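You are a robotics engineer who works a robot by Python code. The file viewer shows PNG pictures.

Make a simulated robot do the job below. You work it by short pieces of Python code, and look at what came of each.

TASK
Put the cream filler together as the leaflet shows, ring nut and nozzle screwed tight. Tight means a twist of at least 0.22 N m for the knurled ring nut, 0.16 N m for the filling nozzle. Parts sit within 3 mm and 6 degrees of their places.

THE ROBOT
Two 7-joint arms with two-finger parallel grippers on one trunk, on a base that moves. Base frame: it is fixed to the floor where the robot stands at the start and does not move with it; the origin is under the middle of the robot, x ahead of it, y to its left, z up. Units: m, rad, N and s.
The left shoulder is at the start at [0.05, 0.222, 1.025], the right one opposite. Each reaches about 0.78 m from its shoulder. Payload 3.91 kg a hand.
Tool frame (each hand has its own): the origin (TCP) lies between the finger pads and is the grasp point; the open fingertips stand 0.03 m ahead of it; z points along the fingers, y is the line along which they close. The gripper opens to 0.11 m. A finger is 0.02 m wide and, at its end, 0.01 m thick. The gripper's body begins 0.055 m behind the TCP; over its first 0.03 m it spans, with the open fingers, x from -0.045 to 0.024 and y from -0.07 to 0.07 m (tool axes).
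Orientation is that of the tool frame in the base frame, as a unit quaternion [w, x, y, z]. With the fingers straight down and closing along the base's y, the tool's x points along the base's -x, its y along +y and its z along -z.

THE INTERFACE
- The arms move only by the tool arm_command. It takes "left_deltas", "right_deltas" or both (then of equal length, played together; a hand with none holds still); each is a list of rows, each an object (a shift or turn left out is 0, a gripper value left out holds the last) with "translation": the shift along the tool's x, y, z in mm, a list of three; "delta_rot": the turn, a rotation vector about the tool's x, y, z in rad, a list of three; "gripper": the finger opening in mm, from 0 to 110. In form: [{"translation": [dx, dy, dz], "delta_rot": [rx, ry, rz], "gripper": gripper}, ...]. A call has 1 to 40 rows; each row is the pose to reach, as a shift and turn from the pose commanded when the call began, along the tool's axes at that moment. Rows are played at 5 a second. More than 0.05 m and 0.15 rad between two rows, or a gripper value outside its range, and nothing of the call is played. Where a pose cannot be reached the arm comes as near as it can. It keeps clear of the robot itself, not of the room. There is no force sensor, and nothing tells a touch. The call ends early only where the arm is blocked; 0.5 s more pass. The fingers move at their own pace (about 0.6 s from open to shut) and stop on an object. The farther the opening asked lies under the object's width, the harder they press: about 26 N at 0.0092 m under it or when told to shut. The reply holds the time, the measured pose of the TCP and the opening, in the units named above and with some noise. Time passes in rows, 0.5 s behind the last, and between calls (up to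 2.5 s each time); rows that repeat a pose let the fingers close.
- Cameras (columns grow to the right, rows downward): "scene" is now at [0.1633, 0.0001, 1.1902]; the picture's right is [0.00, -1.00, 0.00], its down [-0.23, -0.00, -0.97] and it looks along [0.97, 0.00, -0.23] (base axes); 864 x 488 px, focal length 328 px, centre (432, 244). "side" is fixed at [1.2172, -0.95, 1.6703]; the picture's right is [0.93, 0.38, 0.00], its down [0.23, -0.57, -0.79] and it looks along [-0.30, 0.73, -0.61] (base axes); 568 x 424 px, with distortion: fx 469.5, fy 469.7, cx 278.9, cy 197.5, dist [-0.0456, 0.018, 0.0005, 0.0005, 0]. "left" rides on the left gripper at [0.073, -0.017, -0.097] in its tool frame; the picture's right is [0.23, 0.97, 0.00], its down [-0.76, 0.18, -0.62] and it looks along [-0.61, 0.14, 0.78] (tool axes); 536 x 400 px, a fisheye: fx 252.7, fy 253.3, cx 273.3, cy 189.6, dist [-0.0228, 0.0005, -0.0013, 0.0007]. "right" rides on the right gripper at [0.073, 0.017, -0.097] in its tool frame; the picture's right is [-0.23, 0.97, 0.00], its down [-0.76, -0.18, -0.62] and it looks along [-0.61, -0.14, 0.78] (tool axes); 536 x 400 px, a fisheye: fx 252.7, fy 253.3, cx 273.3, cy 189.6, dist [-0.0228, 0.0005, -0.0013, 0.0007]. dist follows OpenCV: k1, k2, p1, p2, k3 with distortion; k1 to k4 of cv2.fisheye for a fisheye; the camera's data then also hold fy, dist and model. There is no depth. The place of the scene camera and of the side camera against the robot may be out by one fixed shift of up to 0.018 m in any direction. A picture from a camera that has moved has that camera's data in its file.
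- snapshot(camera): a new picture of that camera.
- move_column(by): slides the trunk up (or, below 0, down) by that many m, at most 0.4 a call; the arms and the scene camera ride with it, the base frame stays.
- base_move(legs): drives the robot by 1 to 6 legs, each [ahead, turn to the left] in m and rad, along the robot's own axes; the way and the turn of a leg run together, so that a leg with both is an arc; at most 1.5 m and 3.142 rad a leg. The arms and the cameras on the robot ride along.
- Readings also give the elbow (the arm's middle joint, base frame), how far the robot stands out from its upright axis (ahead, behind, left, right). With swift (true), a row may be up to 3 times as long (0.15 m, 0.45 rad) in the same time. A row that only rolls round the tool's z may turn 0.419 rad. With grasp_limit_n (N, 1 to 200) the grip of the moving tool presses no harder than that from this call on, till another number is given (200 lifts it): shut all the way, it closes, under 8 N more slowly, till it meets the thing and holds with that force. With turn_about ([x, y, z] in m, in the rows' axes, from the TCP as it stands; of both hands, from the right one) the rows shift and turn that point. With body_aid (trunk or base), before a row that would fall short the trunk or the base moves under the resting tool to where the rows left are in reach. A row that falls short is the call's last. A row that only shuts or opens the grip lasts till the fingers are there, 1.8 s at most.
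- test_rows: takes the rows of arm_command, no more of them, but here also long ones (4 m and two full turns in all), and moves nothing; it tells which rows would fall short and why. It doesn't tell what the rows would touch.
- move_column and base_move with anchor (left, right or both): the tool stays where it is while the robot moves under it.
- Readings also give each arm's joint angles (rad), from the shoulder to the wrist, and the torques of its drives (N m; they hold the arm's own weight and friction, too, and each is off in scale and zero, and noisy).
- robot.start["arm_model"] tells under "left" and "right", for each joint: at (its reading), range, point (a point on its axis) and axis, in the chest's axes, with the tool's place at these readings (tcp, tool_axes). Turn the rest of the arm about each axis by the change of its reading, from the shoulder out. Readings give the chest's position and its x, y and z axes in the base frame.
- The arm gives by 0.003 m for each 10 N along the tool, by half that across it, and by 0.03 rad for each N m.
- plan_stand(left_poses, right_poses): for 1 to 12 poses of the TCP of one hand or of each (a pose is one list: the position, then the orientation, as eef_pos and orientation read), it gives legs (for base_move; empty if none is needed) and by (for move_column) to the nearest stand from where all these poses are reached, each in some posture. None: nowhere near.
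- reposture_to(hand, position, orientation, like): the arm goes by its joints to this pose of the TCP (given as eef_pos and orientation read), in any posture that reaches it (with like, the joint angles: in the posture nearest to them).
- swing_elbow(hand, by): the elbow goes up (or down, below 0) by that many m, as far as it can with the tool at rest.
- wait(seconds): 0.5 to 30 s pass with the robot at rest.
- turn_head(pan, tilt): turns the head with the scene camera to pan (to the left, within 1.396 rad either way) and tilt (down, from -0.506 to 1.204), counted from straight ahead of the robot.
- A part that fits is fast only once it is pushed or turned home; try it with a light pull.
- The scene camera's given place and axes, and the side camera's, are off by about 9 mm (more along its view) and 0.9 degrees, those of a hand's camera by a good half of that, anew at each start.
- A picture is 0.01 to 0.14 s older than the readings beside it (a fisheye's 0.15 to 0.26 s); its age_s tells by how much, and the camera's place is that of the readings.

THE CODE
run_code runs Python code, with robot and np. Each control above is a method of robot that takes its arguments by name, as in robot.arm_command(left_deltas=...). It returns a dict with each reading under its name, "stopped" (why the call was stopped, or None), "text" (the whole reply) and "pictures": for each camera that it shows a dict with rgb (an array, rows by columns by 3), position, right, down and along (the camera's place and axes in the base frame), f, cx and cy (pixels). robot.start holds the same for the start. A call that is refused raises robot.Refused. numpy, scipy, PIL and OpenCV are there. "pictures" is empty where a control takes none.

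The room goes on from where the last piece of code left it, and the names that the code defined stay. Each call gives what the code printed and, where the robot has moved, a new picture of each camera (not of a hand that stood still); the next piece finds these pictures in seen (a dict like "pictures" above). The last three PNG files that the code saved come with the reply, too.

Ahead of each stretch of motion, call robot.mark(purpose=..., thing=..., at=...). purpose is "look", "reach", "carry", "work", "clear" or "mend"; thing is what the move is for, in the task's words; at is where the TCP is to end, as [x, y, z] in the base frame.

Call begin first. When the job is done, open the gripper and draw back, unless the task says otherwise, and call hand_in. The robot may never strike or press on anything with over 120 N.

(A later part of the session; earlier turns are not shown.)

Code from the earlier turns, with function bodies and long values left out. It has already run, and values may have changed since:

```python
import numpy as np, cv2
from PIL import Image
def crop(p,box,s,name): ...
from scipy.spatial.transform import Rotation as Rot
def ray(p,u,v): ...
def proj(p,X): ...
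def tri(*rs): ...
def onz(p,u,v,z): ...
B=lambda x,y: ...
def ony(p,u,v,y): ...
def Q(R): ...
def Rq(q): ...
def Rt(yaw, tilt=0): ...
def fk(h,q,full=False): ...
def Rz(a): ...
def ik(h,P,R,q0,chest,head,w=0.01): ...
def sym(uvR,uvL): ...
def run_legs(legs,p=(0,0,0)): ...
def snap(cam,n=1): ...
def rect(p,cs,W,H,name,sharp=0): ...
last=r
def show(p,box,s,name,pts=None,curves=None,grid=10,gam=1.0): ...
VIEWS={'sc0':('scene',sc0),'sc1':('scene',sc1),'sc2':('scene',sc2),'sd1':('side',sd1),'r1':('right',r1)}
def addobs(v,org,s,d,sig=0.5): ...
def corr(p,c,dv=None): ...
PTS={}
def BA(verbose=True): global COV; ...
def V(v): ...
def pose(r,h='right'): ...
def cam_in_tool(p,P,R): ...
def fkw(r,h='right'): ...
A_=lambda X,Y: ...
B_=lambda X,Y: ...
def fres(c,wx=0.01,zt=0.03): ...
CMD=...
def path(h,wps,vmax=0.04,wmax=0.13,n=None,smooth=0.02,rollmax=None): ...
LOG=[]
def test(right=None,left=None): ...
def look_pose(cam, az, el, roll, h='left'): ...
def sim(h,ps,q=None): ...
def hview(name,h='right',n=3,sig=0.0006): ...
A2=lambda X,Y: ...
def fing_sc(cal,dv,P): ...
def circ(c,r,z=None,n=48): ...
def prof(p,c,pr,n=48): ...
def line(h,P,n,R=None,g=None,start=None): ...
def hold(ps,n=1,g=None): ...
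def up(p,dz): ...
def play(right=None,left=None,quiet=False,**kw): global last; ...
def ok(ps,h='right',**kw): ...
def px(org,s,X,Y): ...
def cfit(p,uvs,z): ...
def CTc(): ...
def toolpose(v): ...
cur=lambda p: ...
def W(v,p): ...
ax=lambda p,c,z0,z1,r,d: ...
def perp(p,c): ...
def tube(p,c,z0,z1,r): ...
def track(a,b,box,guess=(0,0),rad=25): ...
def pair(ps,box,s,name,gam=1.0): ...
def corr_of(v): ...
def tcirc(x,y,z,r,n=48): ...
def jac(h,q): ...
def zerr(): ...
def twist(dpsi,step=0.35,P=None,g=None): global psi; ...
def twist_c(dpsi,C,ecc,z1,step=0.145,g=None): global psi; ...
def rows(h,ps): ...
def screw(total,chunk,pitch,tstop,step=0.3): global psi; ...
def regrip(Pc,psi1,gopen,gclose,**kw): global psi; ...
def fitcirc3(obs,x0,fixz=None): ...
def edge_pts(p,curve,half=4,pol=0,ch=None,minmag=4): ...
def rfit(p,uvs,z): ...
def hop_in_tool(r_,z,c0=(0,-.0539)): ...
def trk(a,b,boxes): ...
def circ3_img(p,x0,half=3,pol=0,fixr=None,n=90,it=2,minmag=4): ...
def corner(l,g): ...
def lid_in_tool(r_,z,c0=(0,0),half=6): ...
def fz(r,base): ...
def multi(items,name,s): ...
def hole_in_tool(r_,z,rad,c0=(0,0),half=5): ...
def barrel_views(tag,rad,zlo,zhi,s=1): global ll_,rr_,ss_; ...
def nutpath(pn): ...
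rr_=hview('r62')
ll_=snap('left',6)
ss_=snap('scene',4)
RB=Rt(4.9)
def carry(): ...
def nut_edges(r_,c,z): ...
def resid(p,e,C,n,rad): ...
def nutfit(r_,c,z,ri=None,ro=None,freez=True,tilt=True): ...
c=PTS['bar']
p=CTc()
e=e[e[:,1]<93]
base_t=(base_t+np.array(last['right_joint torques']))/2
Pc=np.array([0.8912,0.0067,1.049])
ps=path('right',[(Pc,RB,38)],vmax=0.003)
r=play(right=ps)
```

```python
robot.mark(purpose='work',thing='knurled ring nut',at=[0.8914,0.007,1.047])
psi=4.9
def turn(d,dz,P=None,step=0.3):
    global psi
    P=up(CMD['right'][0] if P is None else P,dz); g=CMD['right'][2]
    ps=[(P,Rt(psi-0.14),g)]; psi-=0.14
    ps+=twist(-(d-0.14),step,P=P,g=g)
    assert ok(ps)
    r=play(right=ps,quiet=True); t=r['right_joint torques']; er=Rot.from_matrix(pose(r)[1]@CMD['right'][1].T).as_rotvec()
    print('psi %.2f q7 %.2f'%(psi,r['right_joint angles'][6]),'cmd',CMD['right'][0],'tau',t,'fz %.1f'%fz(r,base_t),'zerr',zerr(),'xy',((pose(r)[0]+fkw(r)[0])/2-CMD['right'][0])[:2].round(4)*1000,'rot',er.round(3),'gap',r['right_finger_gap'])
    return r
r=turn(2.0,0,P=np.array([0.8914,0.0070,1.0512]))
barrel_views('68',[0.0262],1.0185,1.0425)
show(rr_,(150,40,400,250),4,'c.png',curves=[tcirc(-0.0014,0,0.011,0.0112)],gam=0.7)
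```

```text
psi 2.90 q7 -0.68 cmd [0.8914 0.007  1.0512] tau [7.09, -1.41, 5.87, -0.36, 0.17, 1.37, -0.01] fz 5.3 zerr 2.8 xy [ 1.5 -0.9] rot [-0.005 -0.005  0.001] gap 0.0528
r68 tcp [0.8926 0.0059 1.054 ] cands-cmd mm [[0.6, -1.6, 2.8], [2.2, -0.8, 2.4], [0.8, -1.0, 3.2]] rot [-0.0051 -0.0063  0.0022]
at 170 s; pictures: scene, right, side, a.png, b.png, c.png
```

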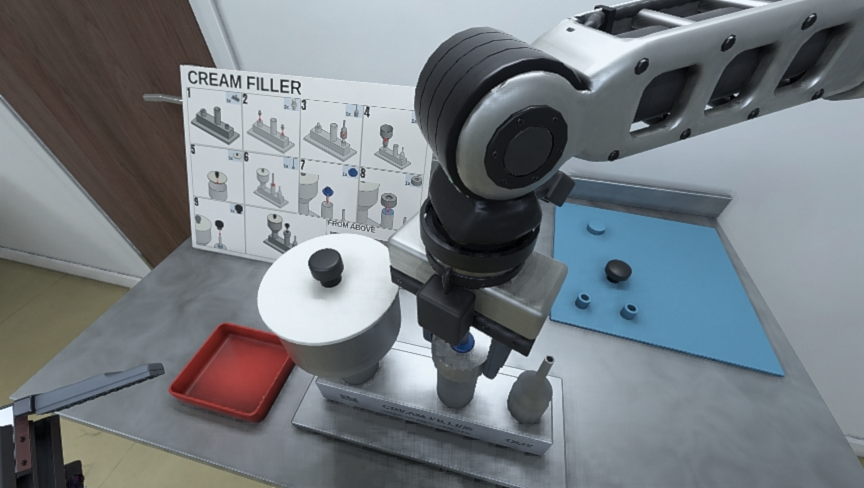

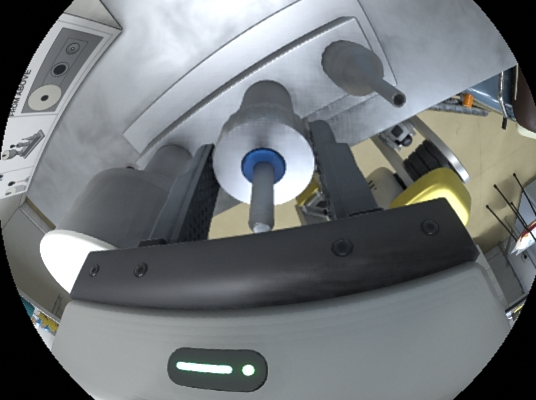

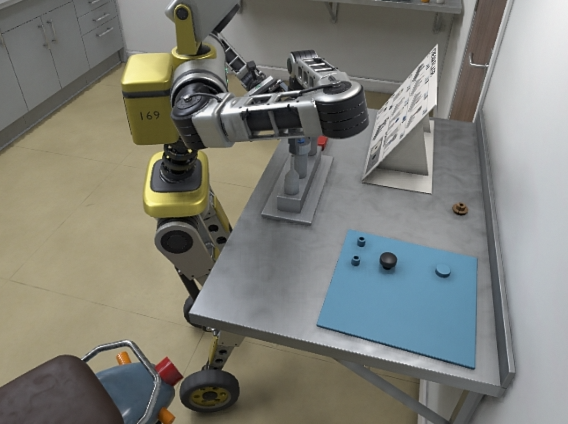

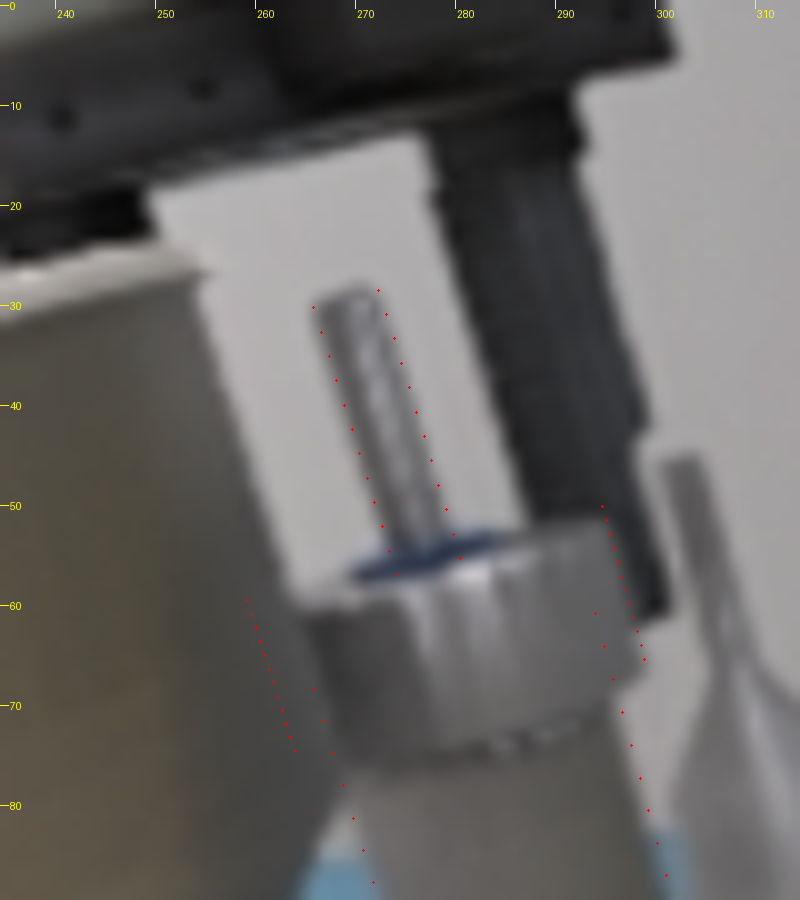

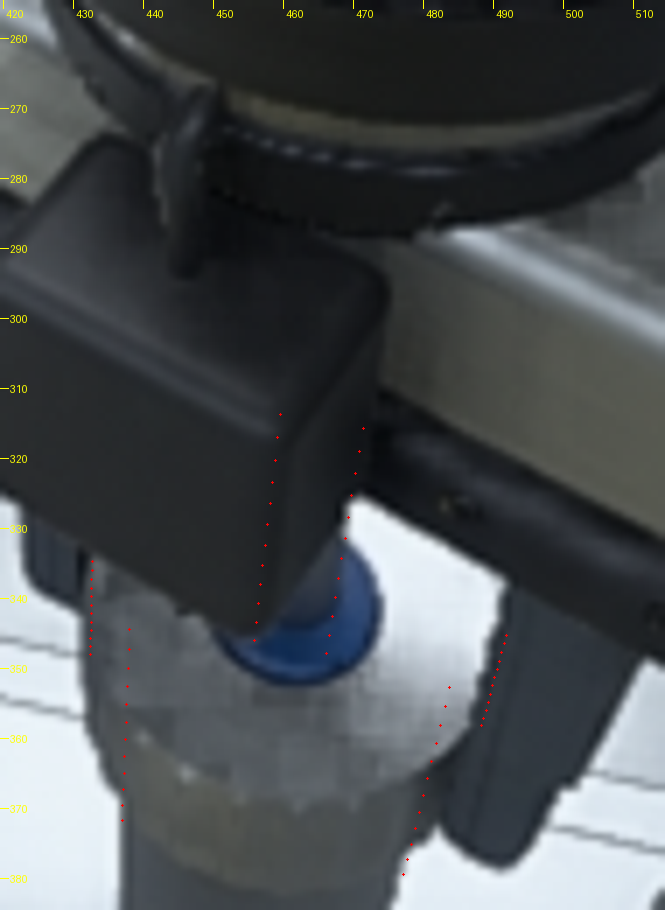

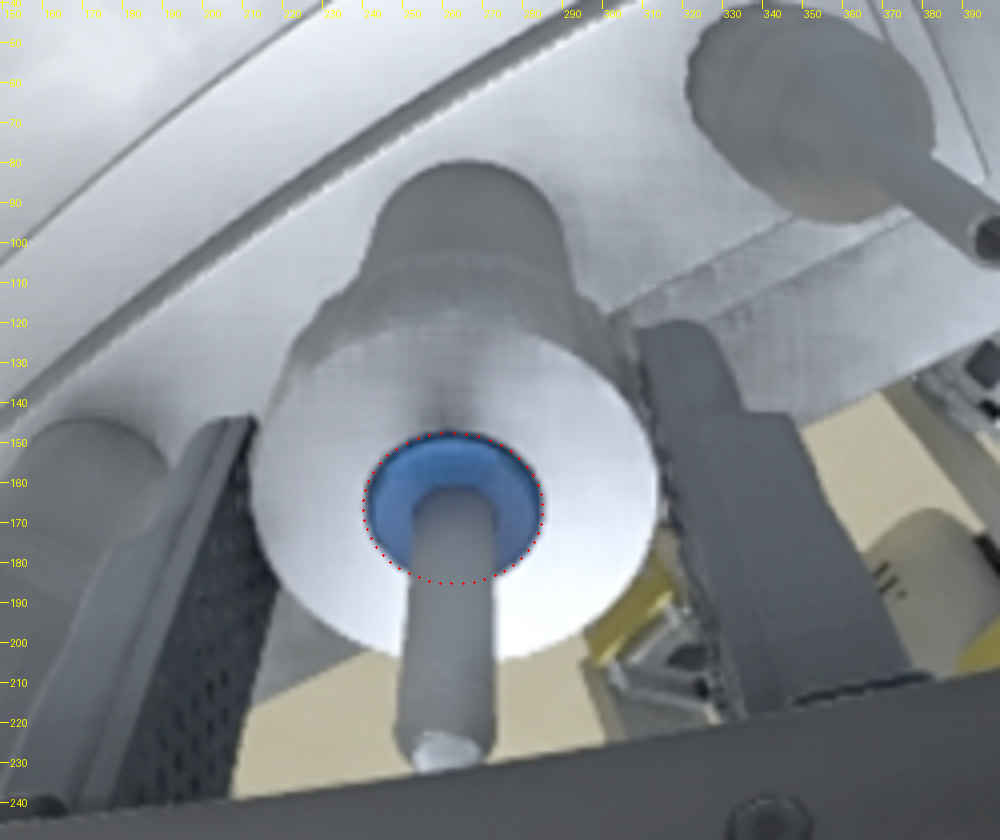

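```python
def wrench(r,base,zc=0.02):
    J=jac('right',r['right_joint angles']); d=np.array(r['right_joint torques'])-base
    Jv=J[:3]
    if J.shape[0]==6:
        Jv=J[:3]+np.cross(J[3:].T,np.array([0,0,-zc])).T
    w=np.array([1/.4,1/.4,1/.3,1/.3,1/.1,1/.1])
    F=np.linalg.lstsq((Jv.T[:6]*w[:,None]),-d[:6]*w,rcond=None)[0]
    return F
print('force on the tool (chest axes?)',wrench(last,base_t))
print(jac('right',last['right_joint angles']).round(3))
for h,P,R,r in LOG[-14:]:
    if abs(P[0]-0.891)<.003: print(P,wrench(r,base_t).round(1))
```

```text
force on the tool (chest axes?) [ 1.4243 -6.2319  7.4898]
[[ 0.145  0.146  0.031 -0.296 -0.186 -0.027 -0.   ]
 [ 0.    -0.179  0.183 -0.077 -0.027  0.188 -0.   ]
 [ 0.235  0.047  0.244 -0.069 -0.001 -0.002 -0.   ]
 [ 0.     0.309  0.825 -0.252 -0.142  0.99   0.004]
 [-1.    -0.    -0.497  0.102  0.98   0.143 -0.007]
 [ 0.    -0.951  0.268  0.962 -0.14   0.003 -1.   ]]
[0.8908 0.006  1.137 ] [-0.9 -0.9  2.8]
[0.8911 0.007  1.113 ] [-0.7 -0.5  2.3]
[0.891  0.0068 1.066 ] [-0.6 -3.5  4.1]
[0.8908 0.0063 1.06  ] [ 0.9 -4.9 14.1]
[0.8908 0.0063 1.128 ] [-0.5  0.1  0.3]
[0.8905 0.007  1.079 ] [-0.3 -0.4  0.3]
[0.8913 0.0069 1.055 ] [ 0.3  0.4 -0.3]
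[0.8912 0.0067 1.049 ] [-0.9  0.5 16.6]
[0.8914 0.007  1.0512] [ 1.4 -6.2  7.5]
at 170 s; pictures: none, as the robot has not moved
```

```python
r=turn(1.75,0,P=np.array([0.8916,0.0064,1.0505]))
Rb=Rot.from_euler('z',0.511).as_matrix()
print(Rb@wrench(r,base_t))
if abs(r['right_joint torques'][6])<0.2:
    r=turn(1.75,-0.0007); print(Rb@wrench(r,base_t))
barrel_views('69',[0.0262],1.017,1.041)
show(rr_,(150,40,400,250),4,'c.png',curves=[tcirc(-0.0014,0,0.011,0.0112)],gam=0.7)
```

```text
psi 1.15 q7 1.04 cmd [0.8916 0.0064 1.0505] tau [6.92, -0.48, 5.23, -1.54, -0.32, 0.43, -0.01] fz 5.8 zerr 2.9 xy [-1.4 -1.6] rot [ 0.004 -0.002  0.005] gap 0.0528
[-0.6465 -3.0532  8.3635]
psi -0.60 q7 2.72 cmd [0.8916 0.0064 1.0498] tau [7.18, 0.22, 3.21, -1.04, -0.36, -0.3, -0.01] fz 8.6 zerr 3.8 xy [-1.2  0.7] rot [0.    0.    0.001] gap 0.0528
[-3.6215 -0.0528 10.9068]
r69 tcp [0.8904 0.0071 1.0531] cands-cmd mm [[-1.3, 0.6, 2.4], [-1.9, 0.6, 3.5], [-0.4, 0.9, 4.0]] rot [ 0.0004 -0.0003 -0.0006]
at 174 s; pictures: scene, right, side, a.png, b.png, c.png
```

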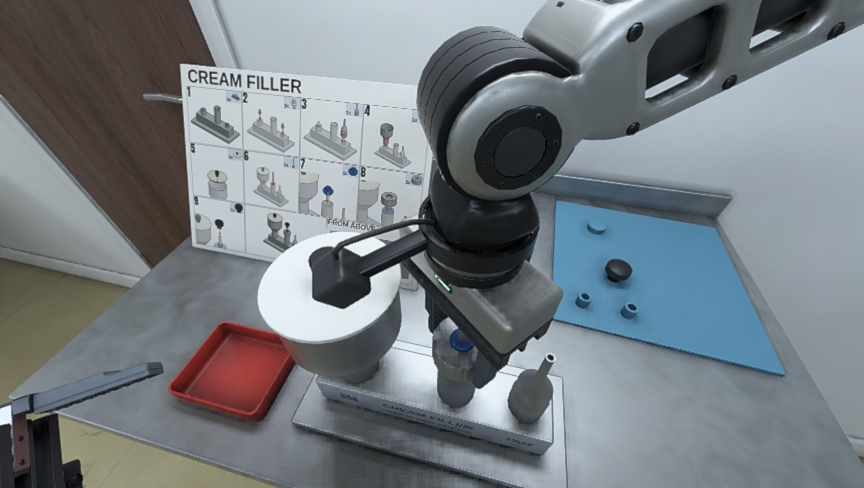

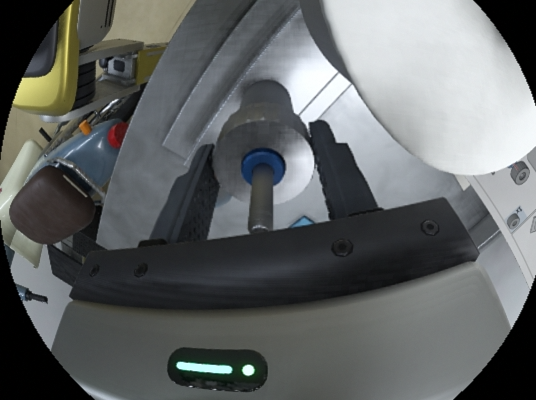

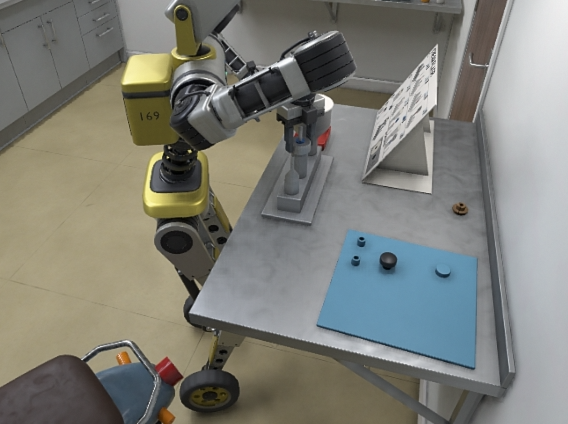

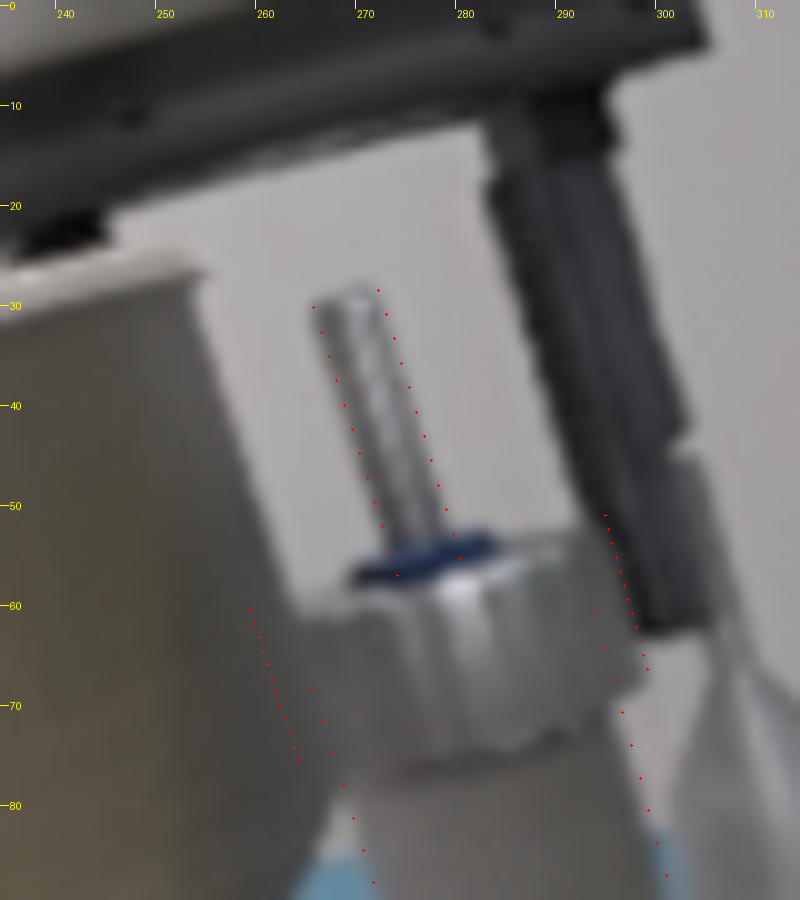

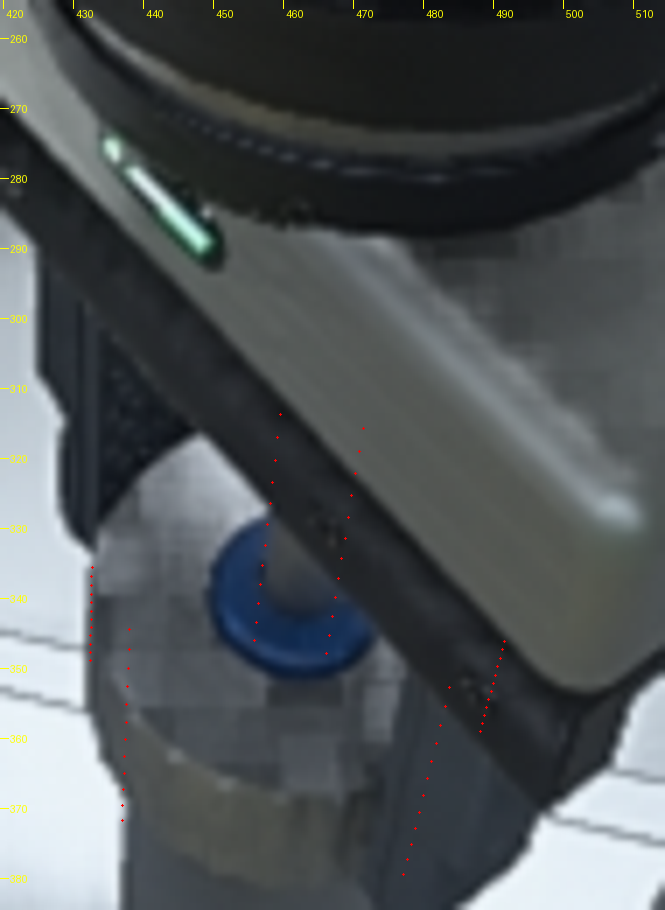

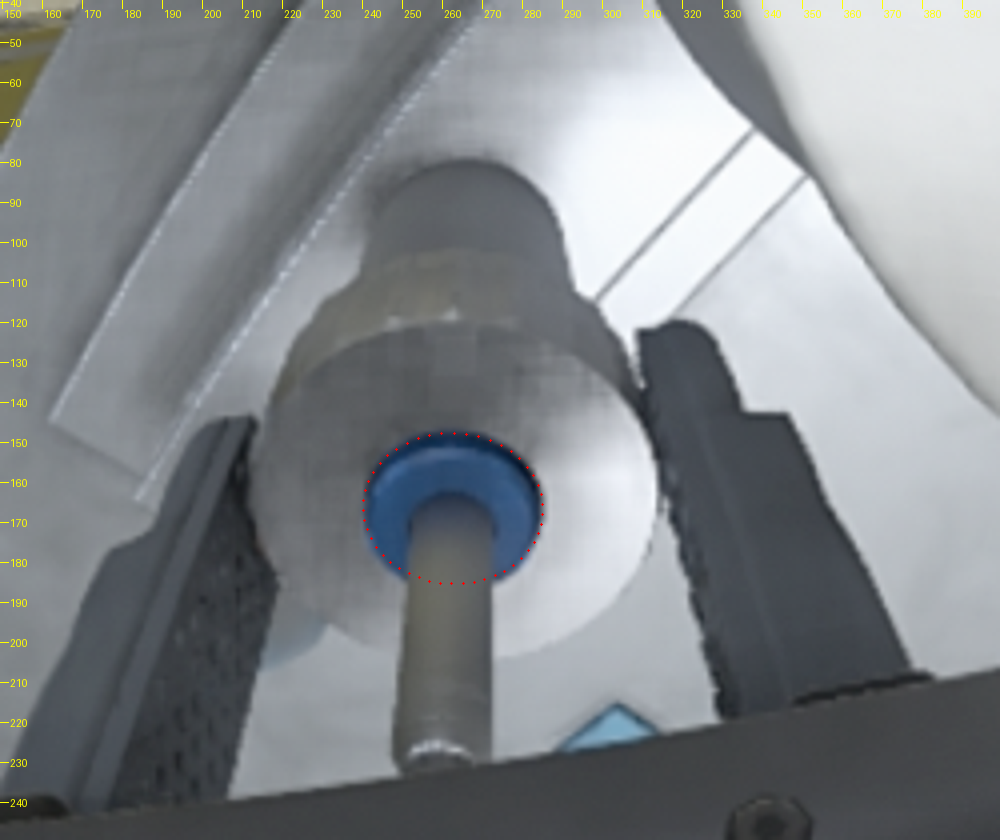

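```python
A=np.array([0.8915,0.0063])
def regrip2(z,psi1,gopen=61,gclose=38):
    global psi
    P0_,R0_,_=CMD['right']; Pc=np.r_[A,z]
    ps=[(np.r_[P0_[:2],z],R0_,gopen),(Pc,Rt(psi+0.14),gopen)]; psi+=0.14
    ps+=twist(psi1-psi,0.41,P=Pc,g=gopen); ps+=hold(ps[-1],1,gclose)
    assert ok(ps)
    return play(right=ps)
r=regrip2(1.0535,4.95)
base_t=np.array(r['right_joint torques'])
r70=hview('r70'); show(r70,(150,40,400,250),4,'a.png',curves=[tcirc(-0.0008,0,0.011,0.0112),tcirc(-0.0008,0,0.011,0.0254)],gam=0.7)
for k in range(3):
    r=turn(1.85,-0.0017 if k==0 else -0.0006); print(Rb@wrench(r,base_t))
    if abs(r['right_joint torques'][6])>0.2: break
rr_=hview('r71'); ll_=snap('left',6)
show(W('l2',ll_),(235,0,315,90),10,'b.png')
show(rr_,(150,40,400,250),4,'c.png',curves=[tcirc(-0.0008,0,0.011,0.0112)],gam=0.7)
```

```text
right t 177.8 cmd [0.8915 0.0063 1.0535] err mm [-0.9  0.   0.2] fk [ 0.8  0.4 -0.2] rot [-0.002  0.004  0.003] gap 0.0528 
   q [1.747, 0.532, -1.553, 2.267, 1.759, -1.553, -2.71] tau [8.35, 0.18, 6.62, -0.35, -0.01, 0.01, -0.05] chest z 1.1969
r70 tcp [0.8913 0.0062 1.0536] cands-cmd mm [[-0.9, -0.7, 0.5], [-0.9, 0.0, 0.2], [0.8, 0.4, -0.2]] rot [-0.      0.0014  0.0055]
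psi 3.10 q7 -0.87 cmd [0.8915 0.0063 1.0518] tau [7.73, -0.41, 5.57, -0.37, -0.01, 0.12, 0.0] fz 3.5 zerr 1.2 xy [ 0.5 -0.1] rot [ 0.006 -0.002 -0.002] gap 0.0528
[ 0.2069 -0.5212  3.9725]
psi 1.25 q7 0.95 cmd [0.8915 0.0063 1.0512] tau [7.42, 0.37, 5.1, -0.68, 0.09, 0.21, 0.01] fz 4.4 zerr 1.5 xy [ 0.1 -0. ] rot [-0.    -0.003 -0.01 ] gap 0.0528
[ 0.219  -0.6483  5.1294]
psi -0.60 q7 2.74 cmd [0.8915 0.0063 1.0506] tau [7.29, -0.11, 4.65, -0.72, -0.03, 0.32, -0.04] fz 5.5 zerr 2.4 xy [-0.1  0.3] rot [-0.002  0.001 -0.005] gap 0.0528
[-0.2168 -1.5064  7.2168]
r71 tcp [0.8914 0.0065 1.0521] cands-cmd mm [[0.1, 0.2, 1.3], [-0.6, 0.3, 2.8], [0.3, 0.2, 1.9]] rot [-0.0029 -0.0009 -0.0033]
at 183 s; pictures: scene, side, a.png, b.png, c.png
```

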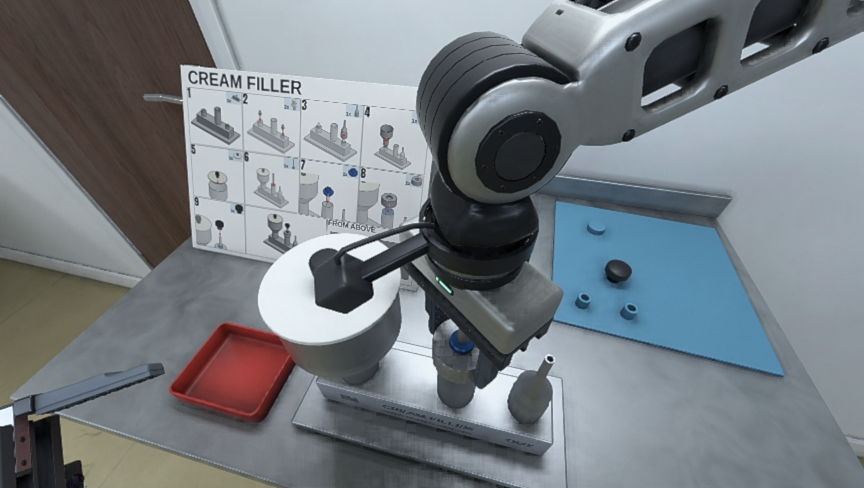

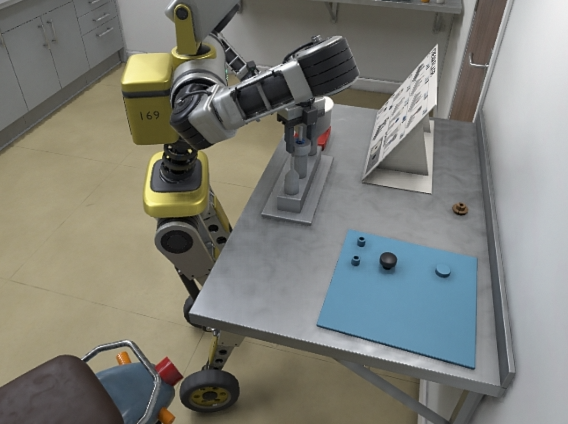

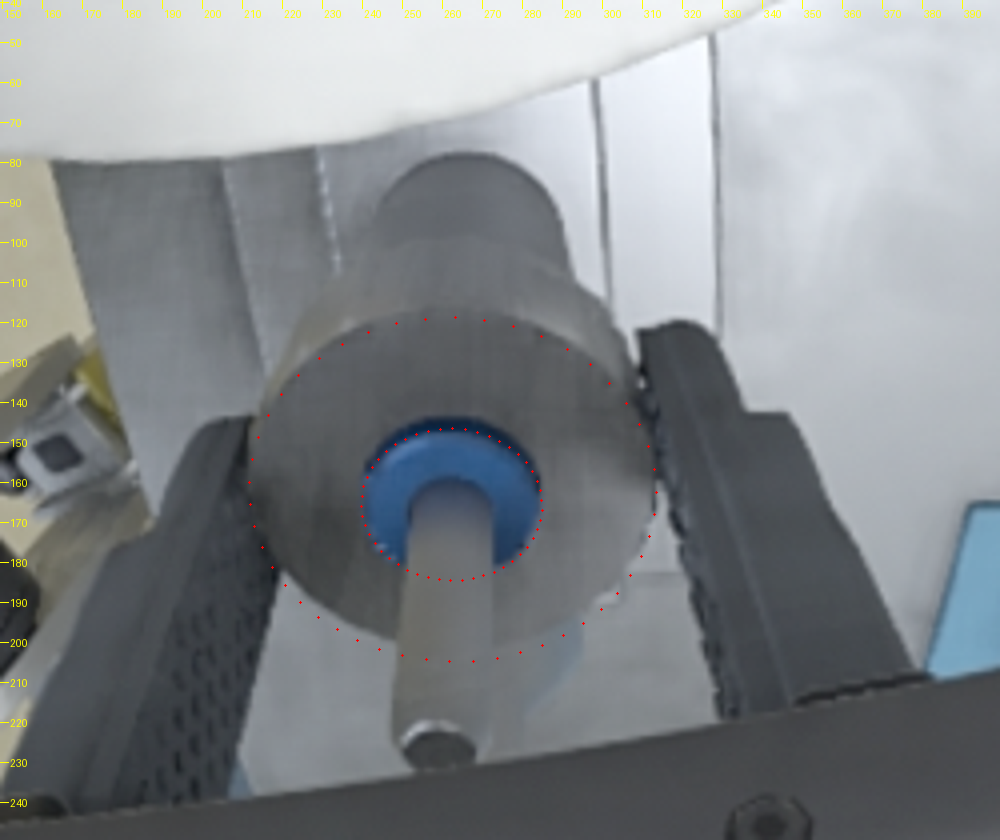

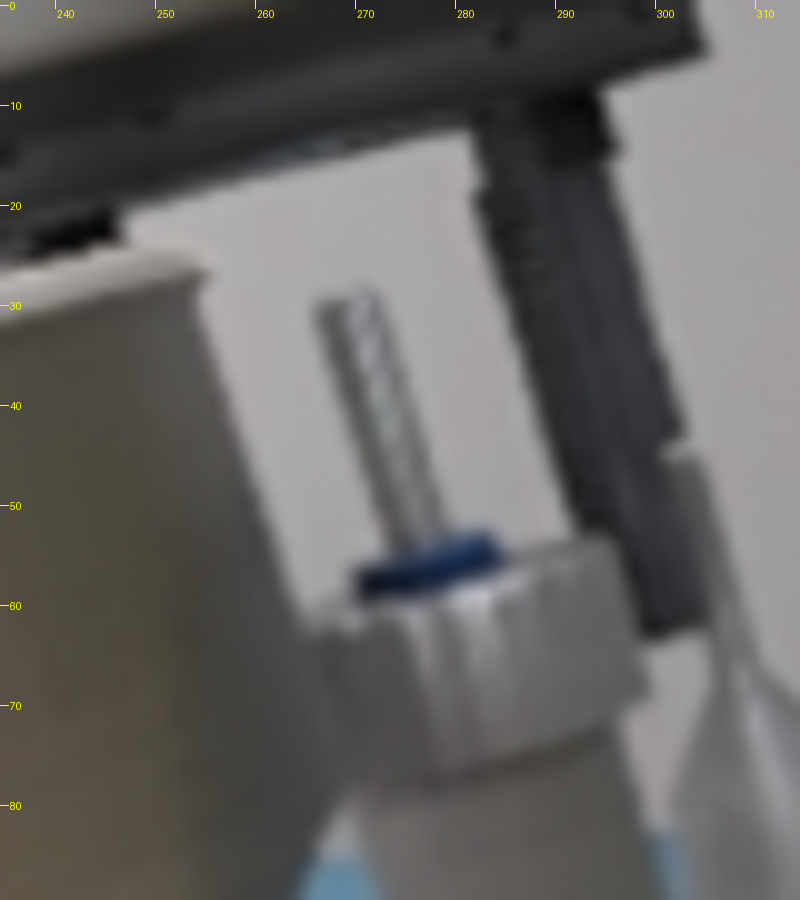

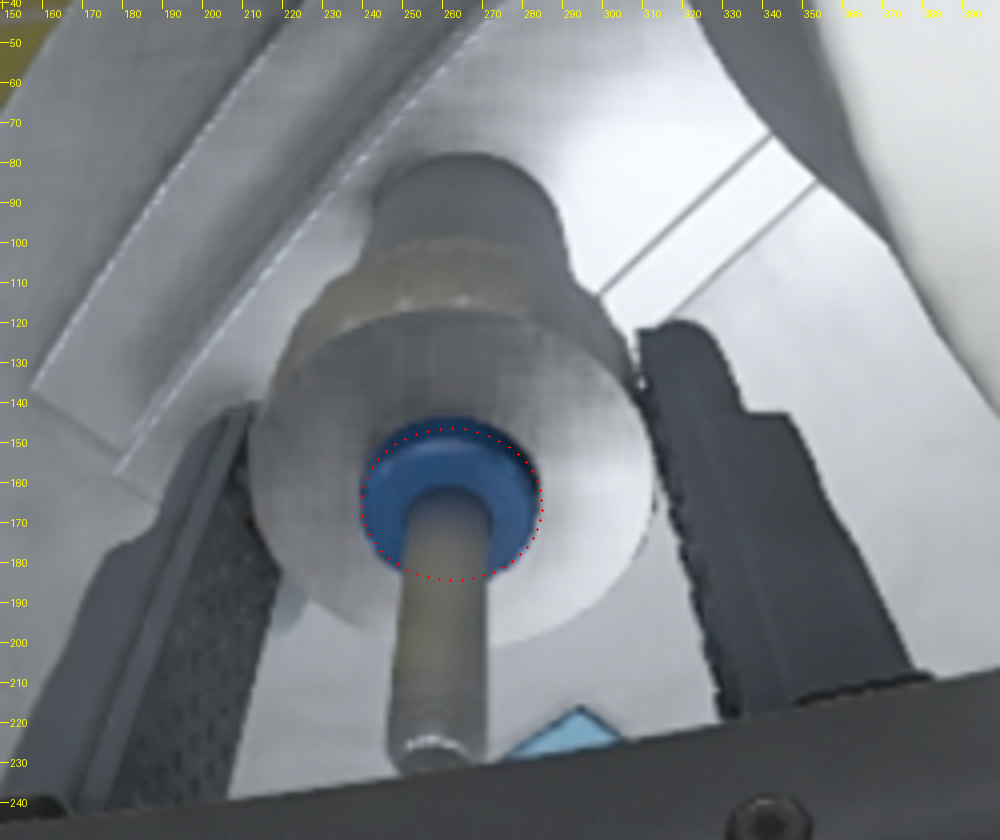

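```python
r=regrip2(1.0515,4.95)
base_t=np.array(r['right_joint torques'])
for k,d in enumerate((1.85,1.4,1.2,1.1)):
    r=turn(d,-0.0015 if k==0 else -0.0004); print(Rb@wrench(r,base_t))
    if abs(r['right_joint torques'][6])>0.17: break
rr_=hview('r72'); ll_=snap('left',6)
show(W('l2',ll_),(235,0,315,90),10,'b.png')
show(rr_,(150,40,400,250),4,'c.png',curves=[tcirc(-0.0008,0,0.011,0.0112)],gam=0.7)
```

```text
right t 187.5 cmd [0.8915 0.0063 1.0515] err mm [ 0.2 -0.2  1.1] fk [ 0.8 -0.1  0.1] rot [-0.003  0.002  0.001] gap 0.0522 
   q [1.742, 0.531, -1.562, 2.269, 1.747, -1.55, -2.704] tau [8.38, 0.45, 6.45, -0.59, -0.26, -0.17, 0.0] chest z 1.1986
psi 3.10 q7 -0.87 cmd [0.8915 0.0063 1.05  ] tau [7.3, 0.26, 6.04, -0.53, -0.19, 0.67, 0.01] fz 3.0 zerr -0.1 xy [-0.2 -0.7] rot [ 0.002  0.002 -0.004] gap 0.0522
[ 2.4128 -2.8869  4.0712]
psi 1.70 q7 0.52 cmd [0.8915 0.0063 1.0496] tau [7.61, -0.38, 5.95, -0.78, -0.08, 0.7, 0.0] fz 2.7 zerr -0.3 xy [-0.4 -1.1] rot [ 0.002 -0.001 -0.006] gap 0.0522
[ 2.7418 -2.9158  3.9767]
psi 0.50 q7 1.69 cmd [0.8915 0.0063 1.0492] tau [7.56, -0.24, 4.97, -0.74, 0.04, 0.25, -0.02] fz 4.7 zerr 1.1 xy [-0.5 -0.1] rot [-0.001 -0.002 -0.005] gap 0.0522
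[ 1.6106 -1.0059  5.3196]
psi -0.60 q7 2.75 cmd [0.8915 0.0063 1.0488] tau [7.37, -0.16, 4.86, -0.71, 0.11, 0.26, -0.04] fz 5.2 zerr 0.9 xy [-0.   0.5] rot [-0.001  0.003 -0.005] gap 0.0522
[ 1.7077 -0.9843  5.7629]
r72 tcp [0.8916 0.0065 1.0494] cands-cmd mm [[0.4, -0.2, 0.7], [-0.4, 0.0, 1.4], [0.4, 0.9, 0.4]] rot [-0.0016 -0.     -0.0051]
at 194 s; pictures: scene, side, b.png, c.png
```

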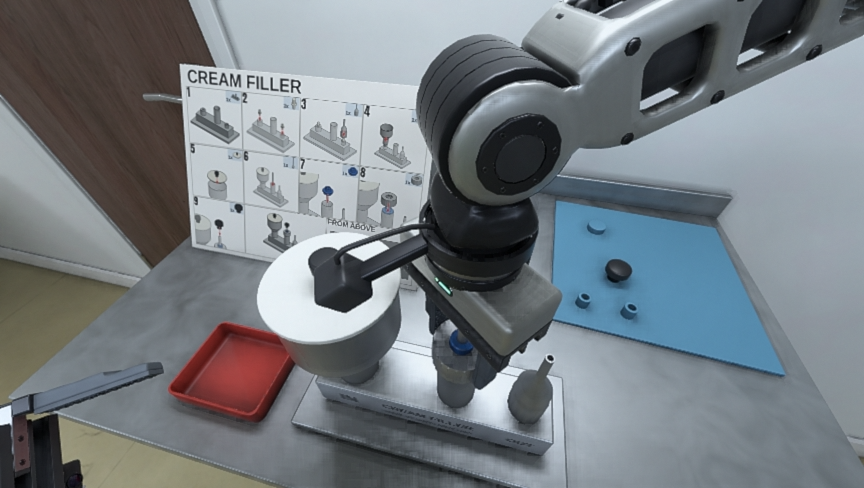

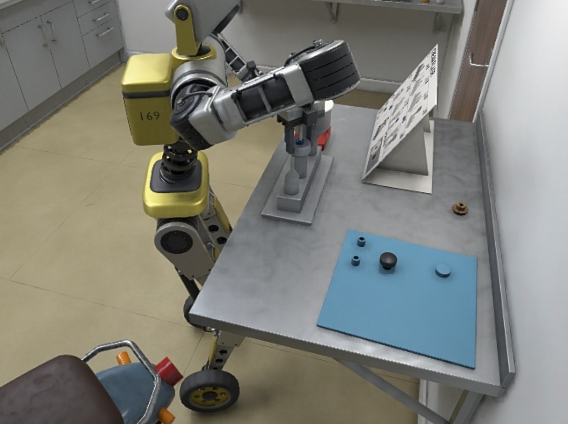

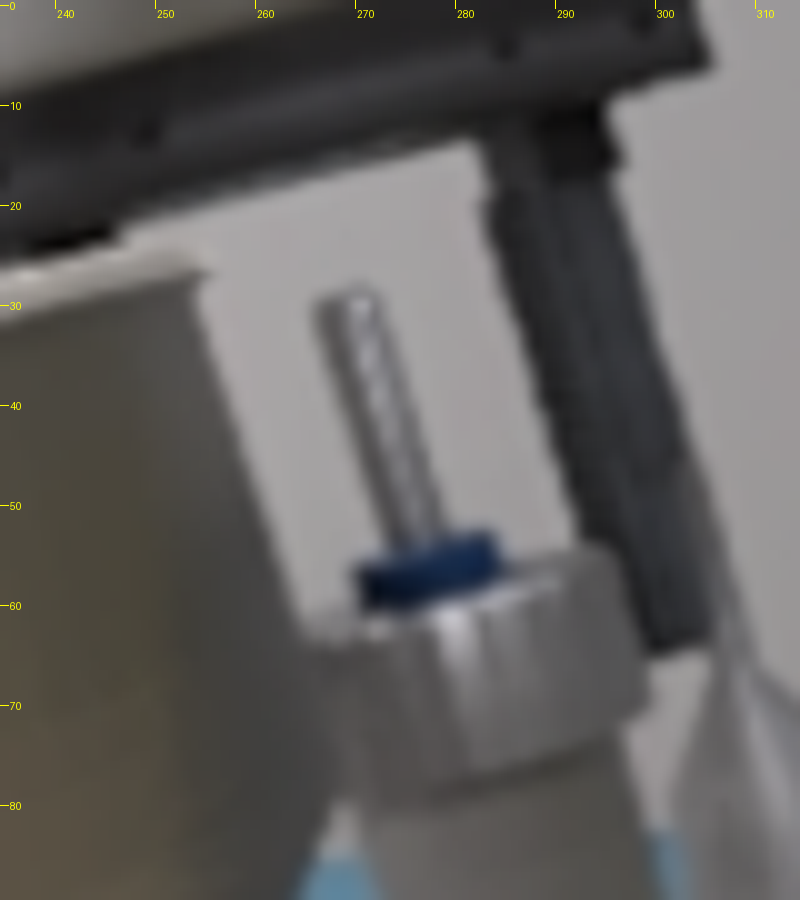

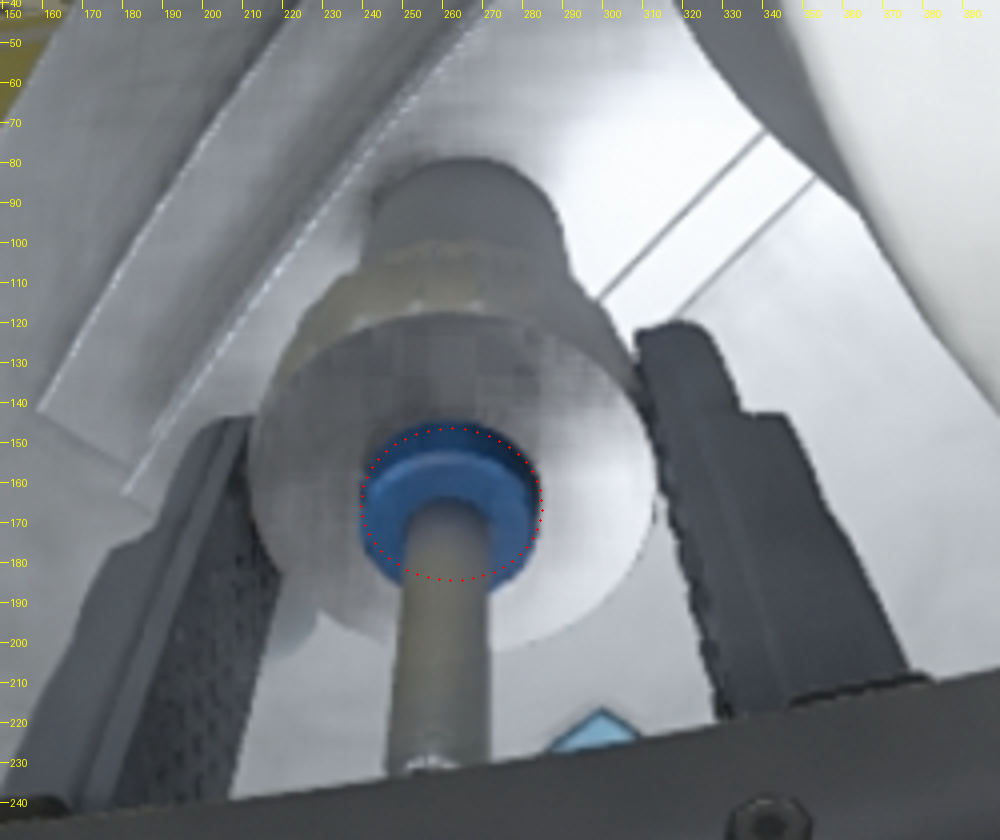

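```python
r=regrip2(1.0495,4.95)
base_t=np.array(r['right_joint torques'])
for k,d in enumerate((1.1,0.9,0.9,0.9,0.9,0.85)):
    r=turn(d,-0.0012 if k==0 else -0.0003); print(Rb@wrench(r,base_t))
    if abs(r['right_joint torques'][6])>0.17: break
rr_=hview('r73'); ll_=snap('left',6)
show(W('l2',ll_),(235,0,315,90),10,'b.png')
show(rr_,(150,40,400,250),4,'c.png',curves=[tcirc(-0.0008,0,0.011,0.0112)],gam=0.7)
```

```text
right t 198.2 cmd [0.8915 0.0063 1.0495] err mm [-0.2  0.1  0.6] fk [-0.9  0.9 -0.9] rot [0.001 0.004 0.003] gap 0.0531 
   q [1.719, 0.532, -1.546, 2.271, 1.735, -1.56, -2.705] tau [8.41, 0.3, 6.42, -0.28, -0.06, -0.08, 0.0] chest z 1.1972
psi 3.85 q7 -1.61 cmd [0.8915 0.0063 1.0483] tau [7.79, 0.18, 5.45, -0.17, -0.04, 0.22, -0.01] fz 3.3 zerr 1.2 xy [-0.4  0.4] rot [ 0.004  0.001 -0.006] gap 0.0531
[ 0.7465 -1.0152  3.9456]
psi 2.95 q7 -0.71 cmd [0.8915 0.0063 1.048 ] tau [7.67, -0.11, 5.16, -0.28, 0.06, 0.12, -0.01] fz 4.1 zerr 2.0 xy [-0.   0.2] rot [ 0.002 -0.002 -0.003] gap 0.0531
[ 0.7321 -0.49    4.5118]
psi 2.05 q7 0.15 cmd [0.8915 0.0063 1.0477] tau [7.66, 0.66, 5.99, -1.05, 0.41, -0.11, 0.53] fz 1.7 zerr 0.8 xy [0.  0.7] rot [0.003 0.001 0.024] gap 0.0528
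[0.9055 0.9739 0.4943]
r73 tcp [0.8914 0.0065 1.048 ] cands-cmd mm [[-0.5, -0.6, -0.2], [-0.5, 0.7, 0.5], [0.5, 0.8, 1.1]] rot [0.0025 0.0017 0.0232]
at 202 s; pictures: scene, right, side, b.png, c.png
```

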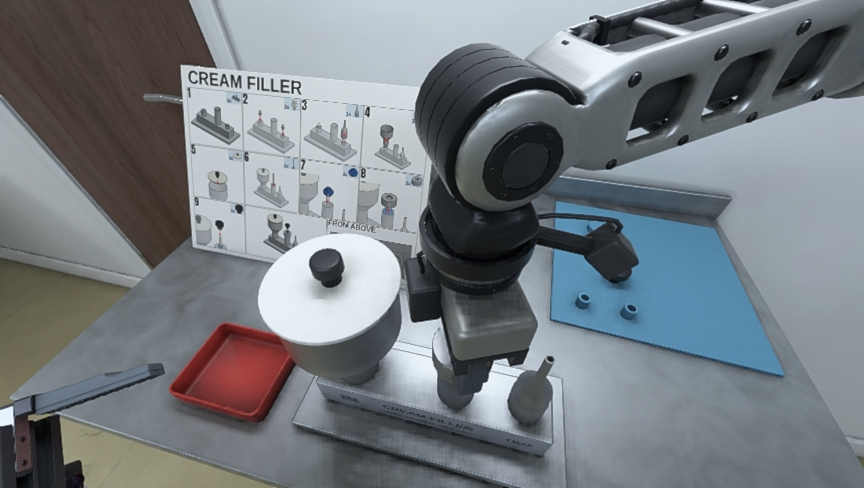

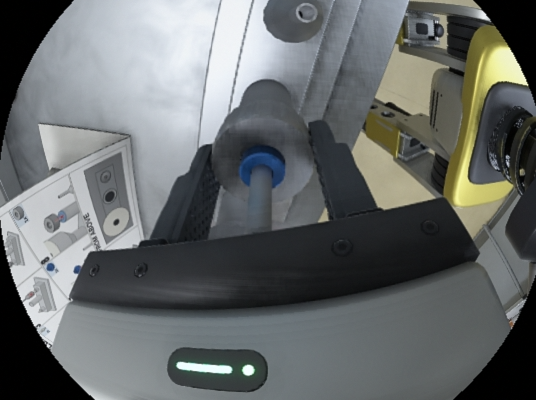

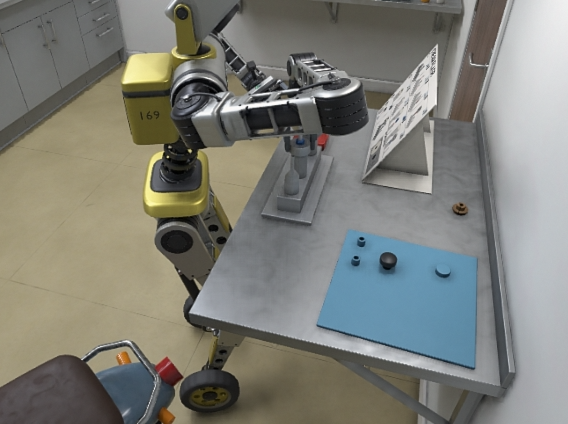

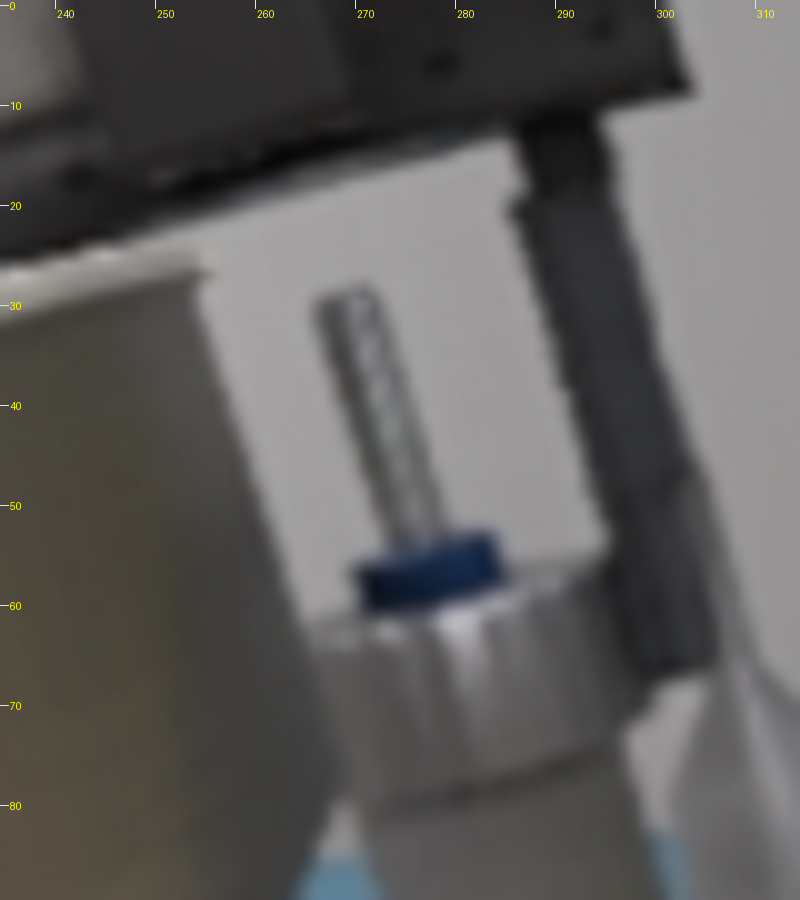

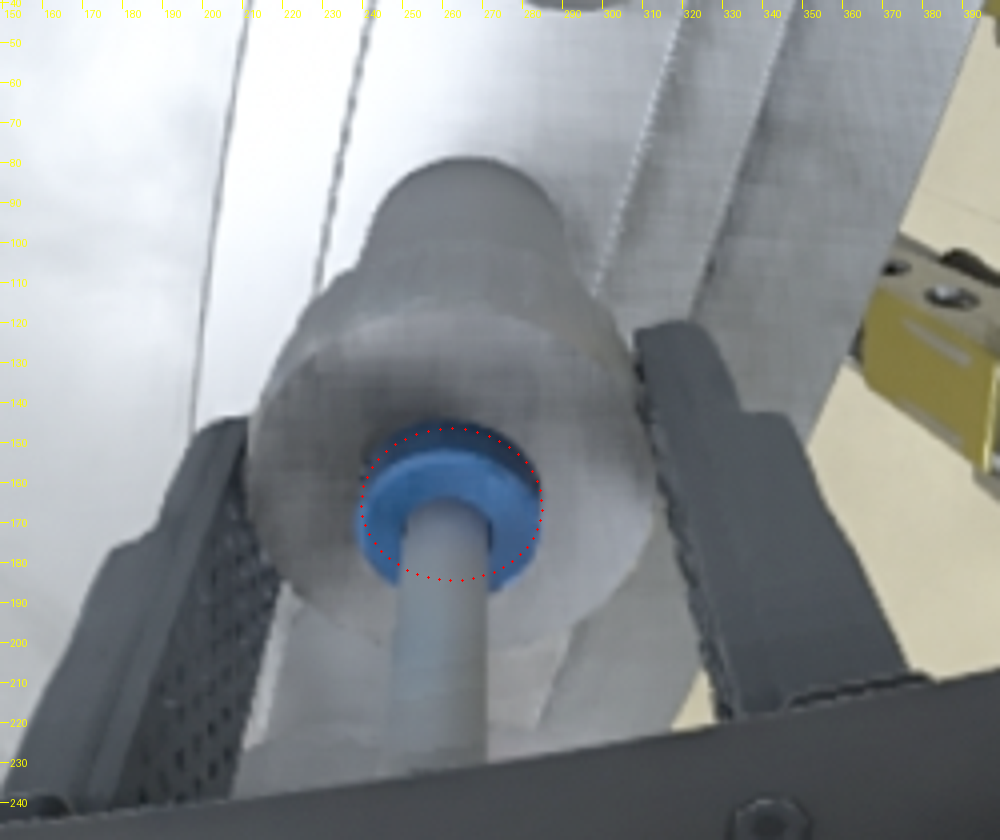

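```python
ss_=snap('scene',8)
show(ss_,(185,160,345,265),7,'a.png',grid=0)
print({k:v[0] for k,v in VIEWS.items()})
# a clearer look at the leaflet from earlier stored head pictures
for k,(cam,p) in VIEWS.items():
    if cam=='scene': Image.fromarray(p['rgb']).save('v_%s.jpg'%k)
# plate thickness of the nut
p=CTc()
print([ (z,proj(p,np.array([[-0.0011-0.0112,-0.0014,z]])).round(1).tolist()) for z in (0.013,0.018,0.020,0.022)])
```

```text
{'sc0': 'scene', 'sc1': 'scene', 'sc2': 'scene', 'sd1': 'side', 'r1': 'right', 'r2': 'right', 'l2': 'left', 'r3': 'right', 'r4': 'right', 'r5': 'right', 'r6': 'right', 'r7': 'right', 'r8': 'right', 'r9': 'right', 'r10': 'right', 'r11': 'right', 'r12': 'right', 'r13': 'right', 'r14': 'right', 'r15': 'right', 'r16': 'right', 'r17': 'right', 'r18': 'right', 'r19': 'right', 'r20': 'right', 'r21': 'right', 'r22': 'right', 'r23': 'right', 'r24': 'right', 'r25': 'right', 'r26': 'right', 'r27': 'right', 'r28': 'right', 'r29': 'right', 'r30': 'right', 'r31': 'right', 'r32': 'right', 'r33': 'right', 'r34': 'right', 'r35': 'right', 'r36': 'right', 'r37': 'right', 'r38': 'right', 'r39': 'right', 'r40': 'right', 'r42': 'right', 'r43': 'right', 'r44': 'right', 'r45': 'right', 'r46': 'right', 'r48': 'right', 'r49': 'right', 'r50': 'right', 'r51': 'right', 'r52': 'right', 'r53': 'right', 'r54': 'right', 'r55': 'right', 'r56': 'right', 'r57': 'right', 'r58': 'right', 'r59': 'right', 'r60': 'right', 'r61': 'right', 'r62': 'right', 'r63': 'right', 'r64': 'right', 'r65': 'right', 'r66': 'right', 'r67': 'right', 'r68': 'right', 'r69': 'right', 'r70': 'right', 'r71': 'right', 'r72': 'right', 'r73': 'right'}
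[(0.013, [[265.4, 182.8]]), (0.018, [[265.5, 177.2]]), (0.02, [[265.6, 175.1]]), (0.022, [[265.7, 173.1]])]
at 202 s; pictures: a.png
```

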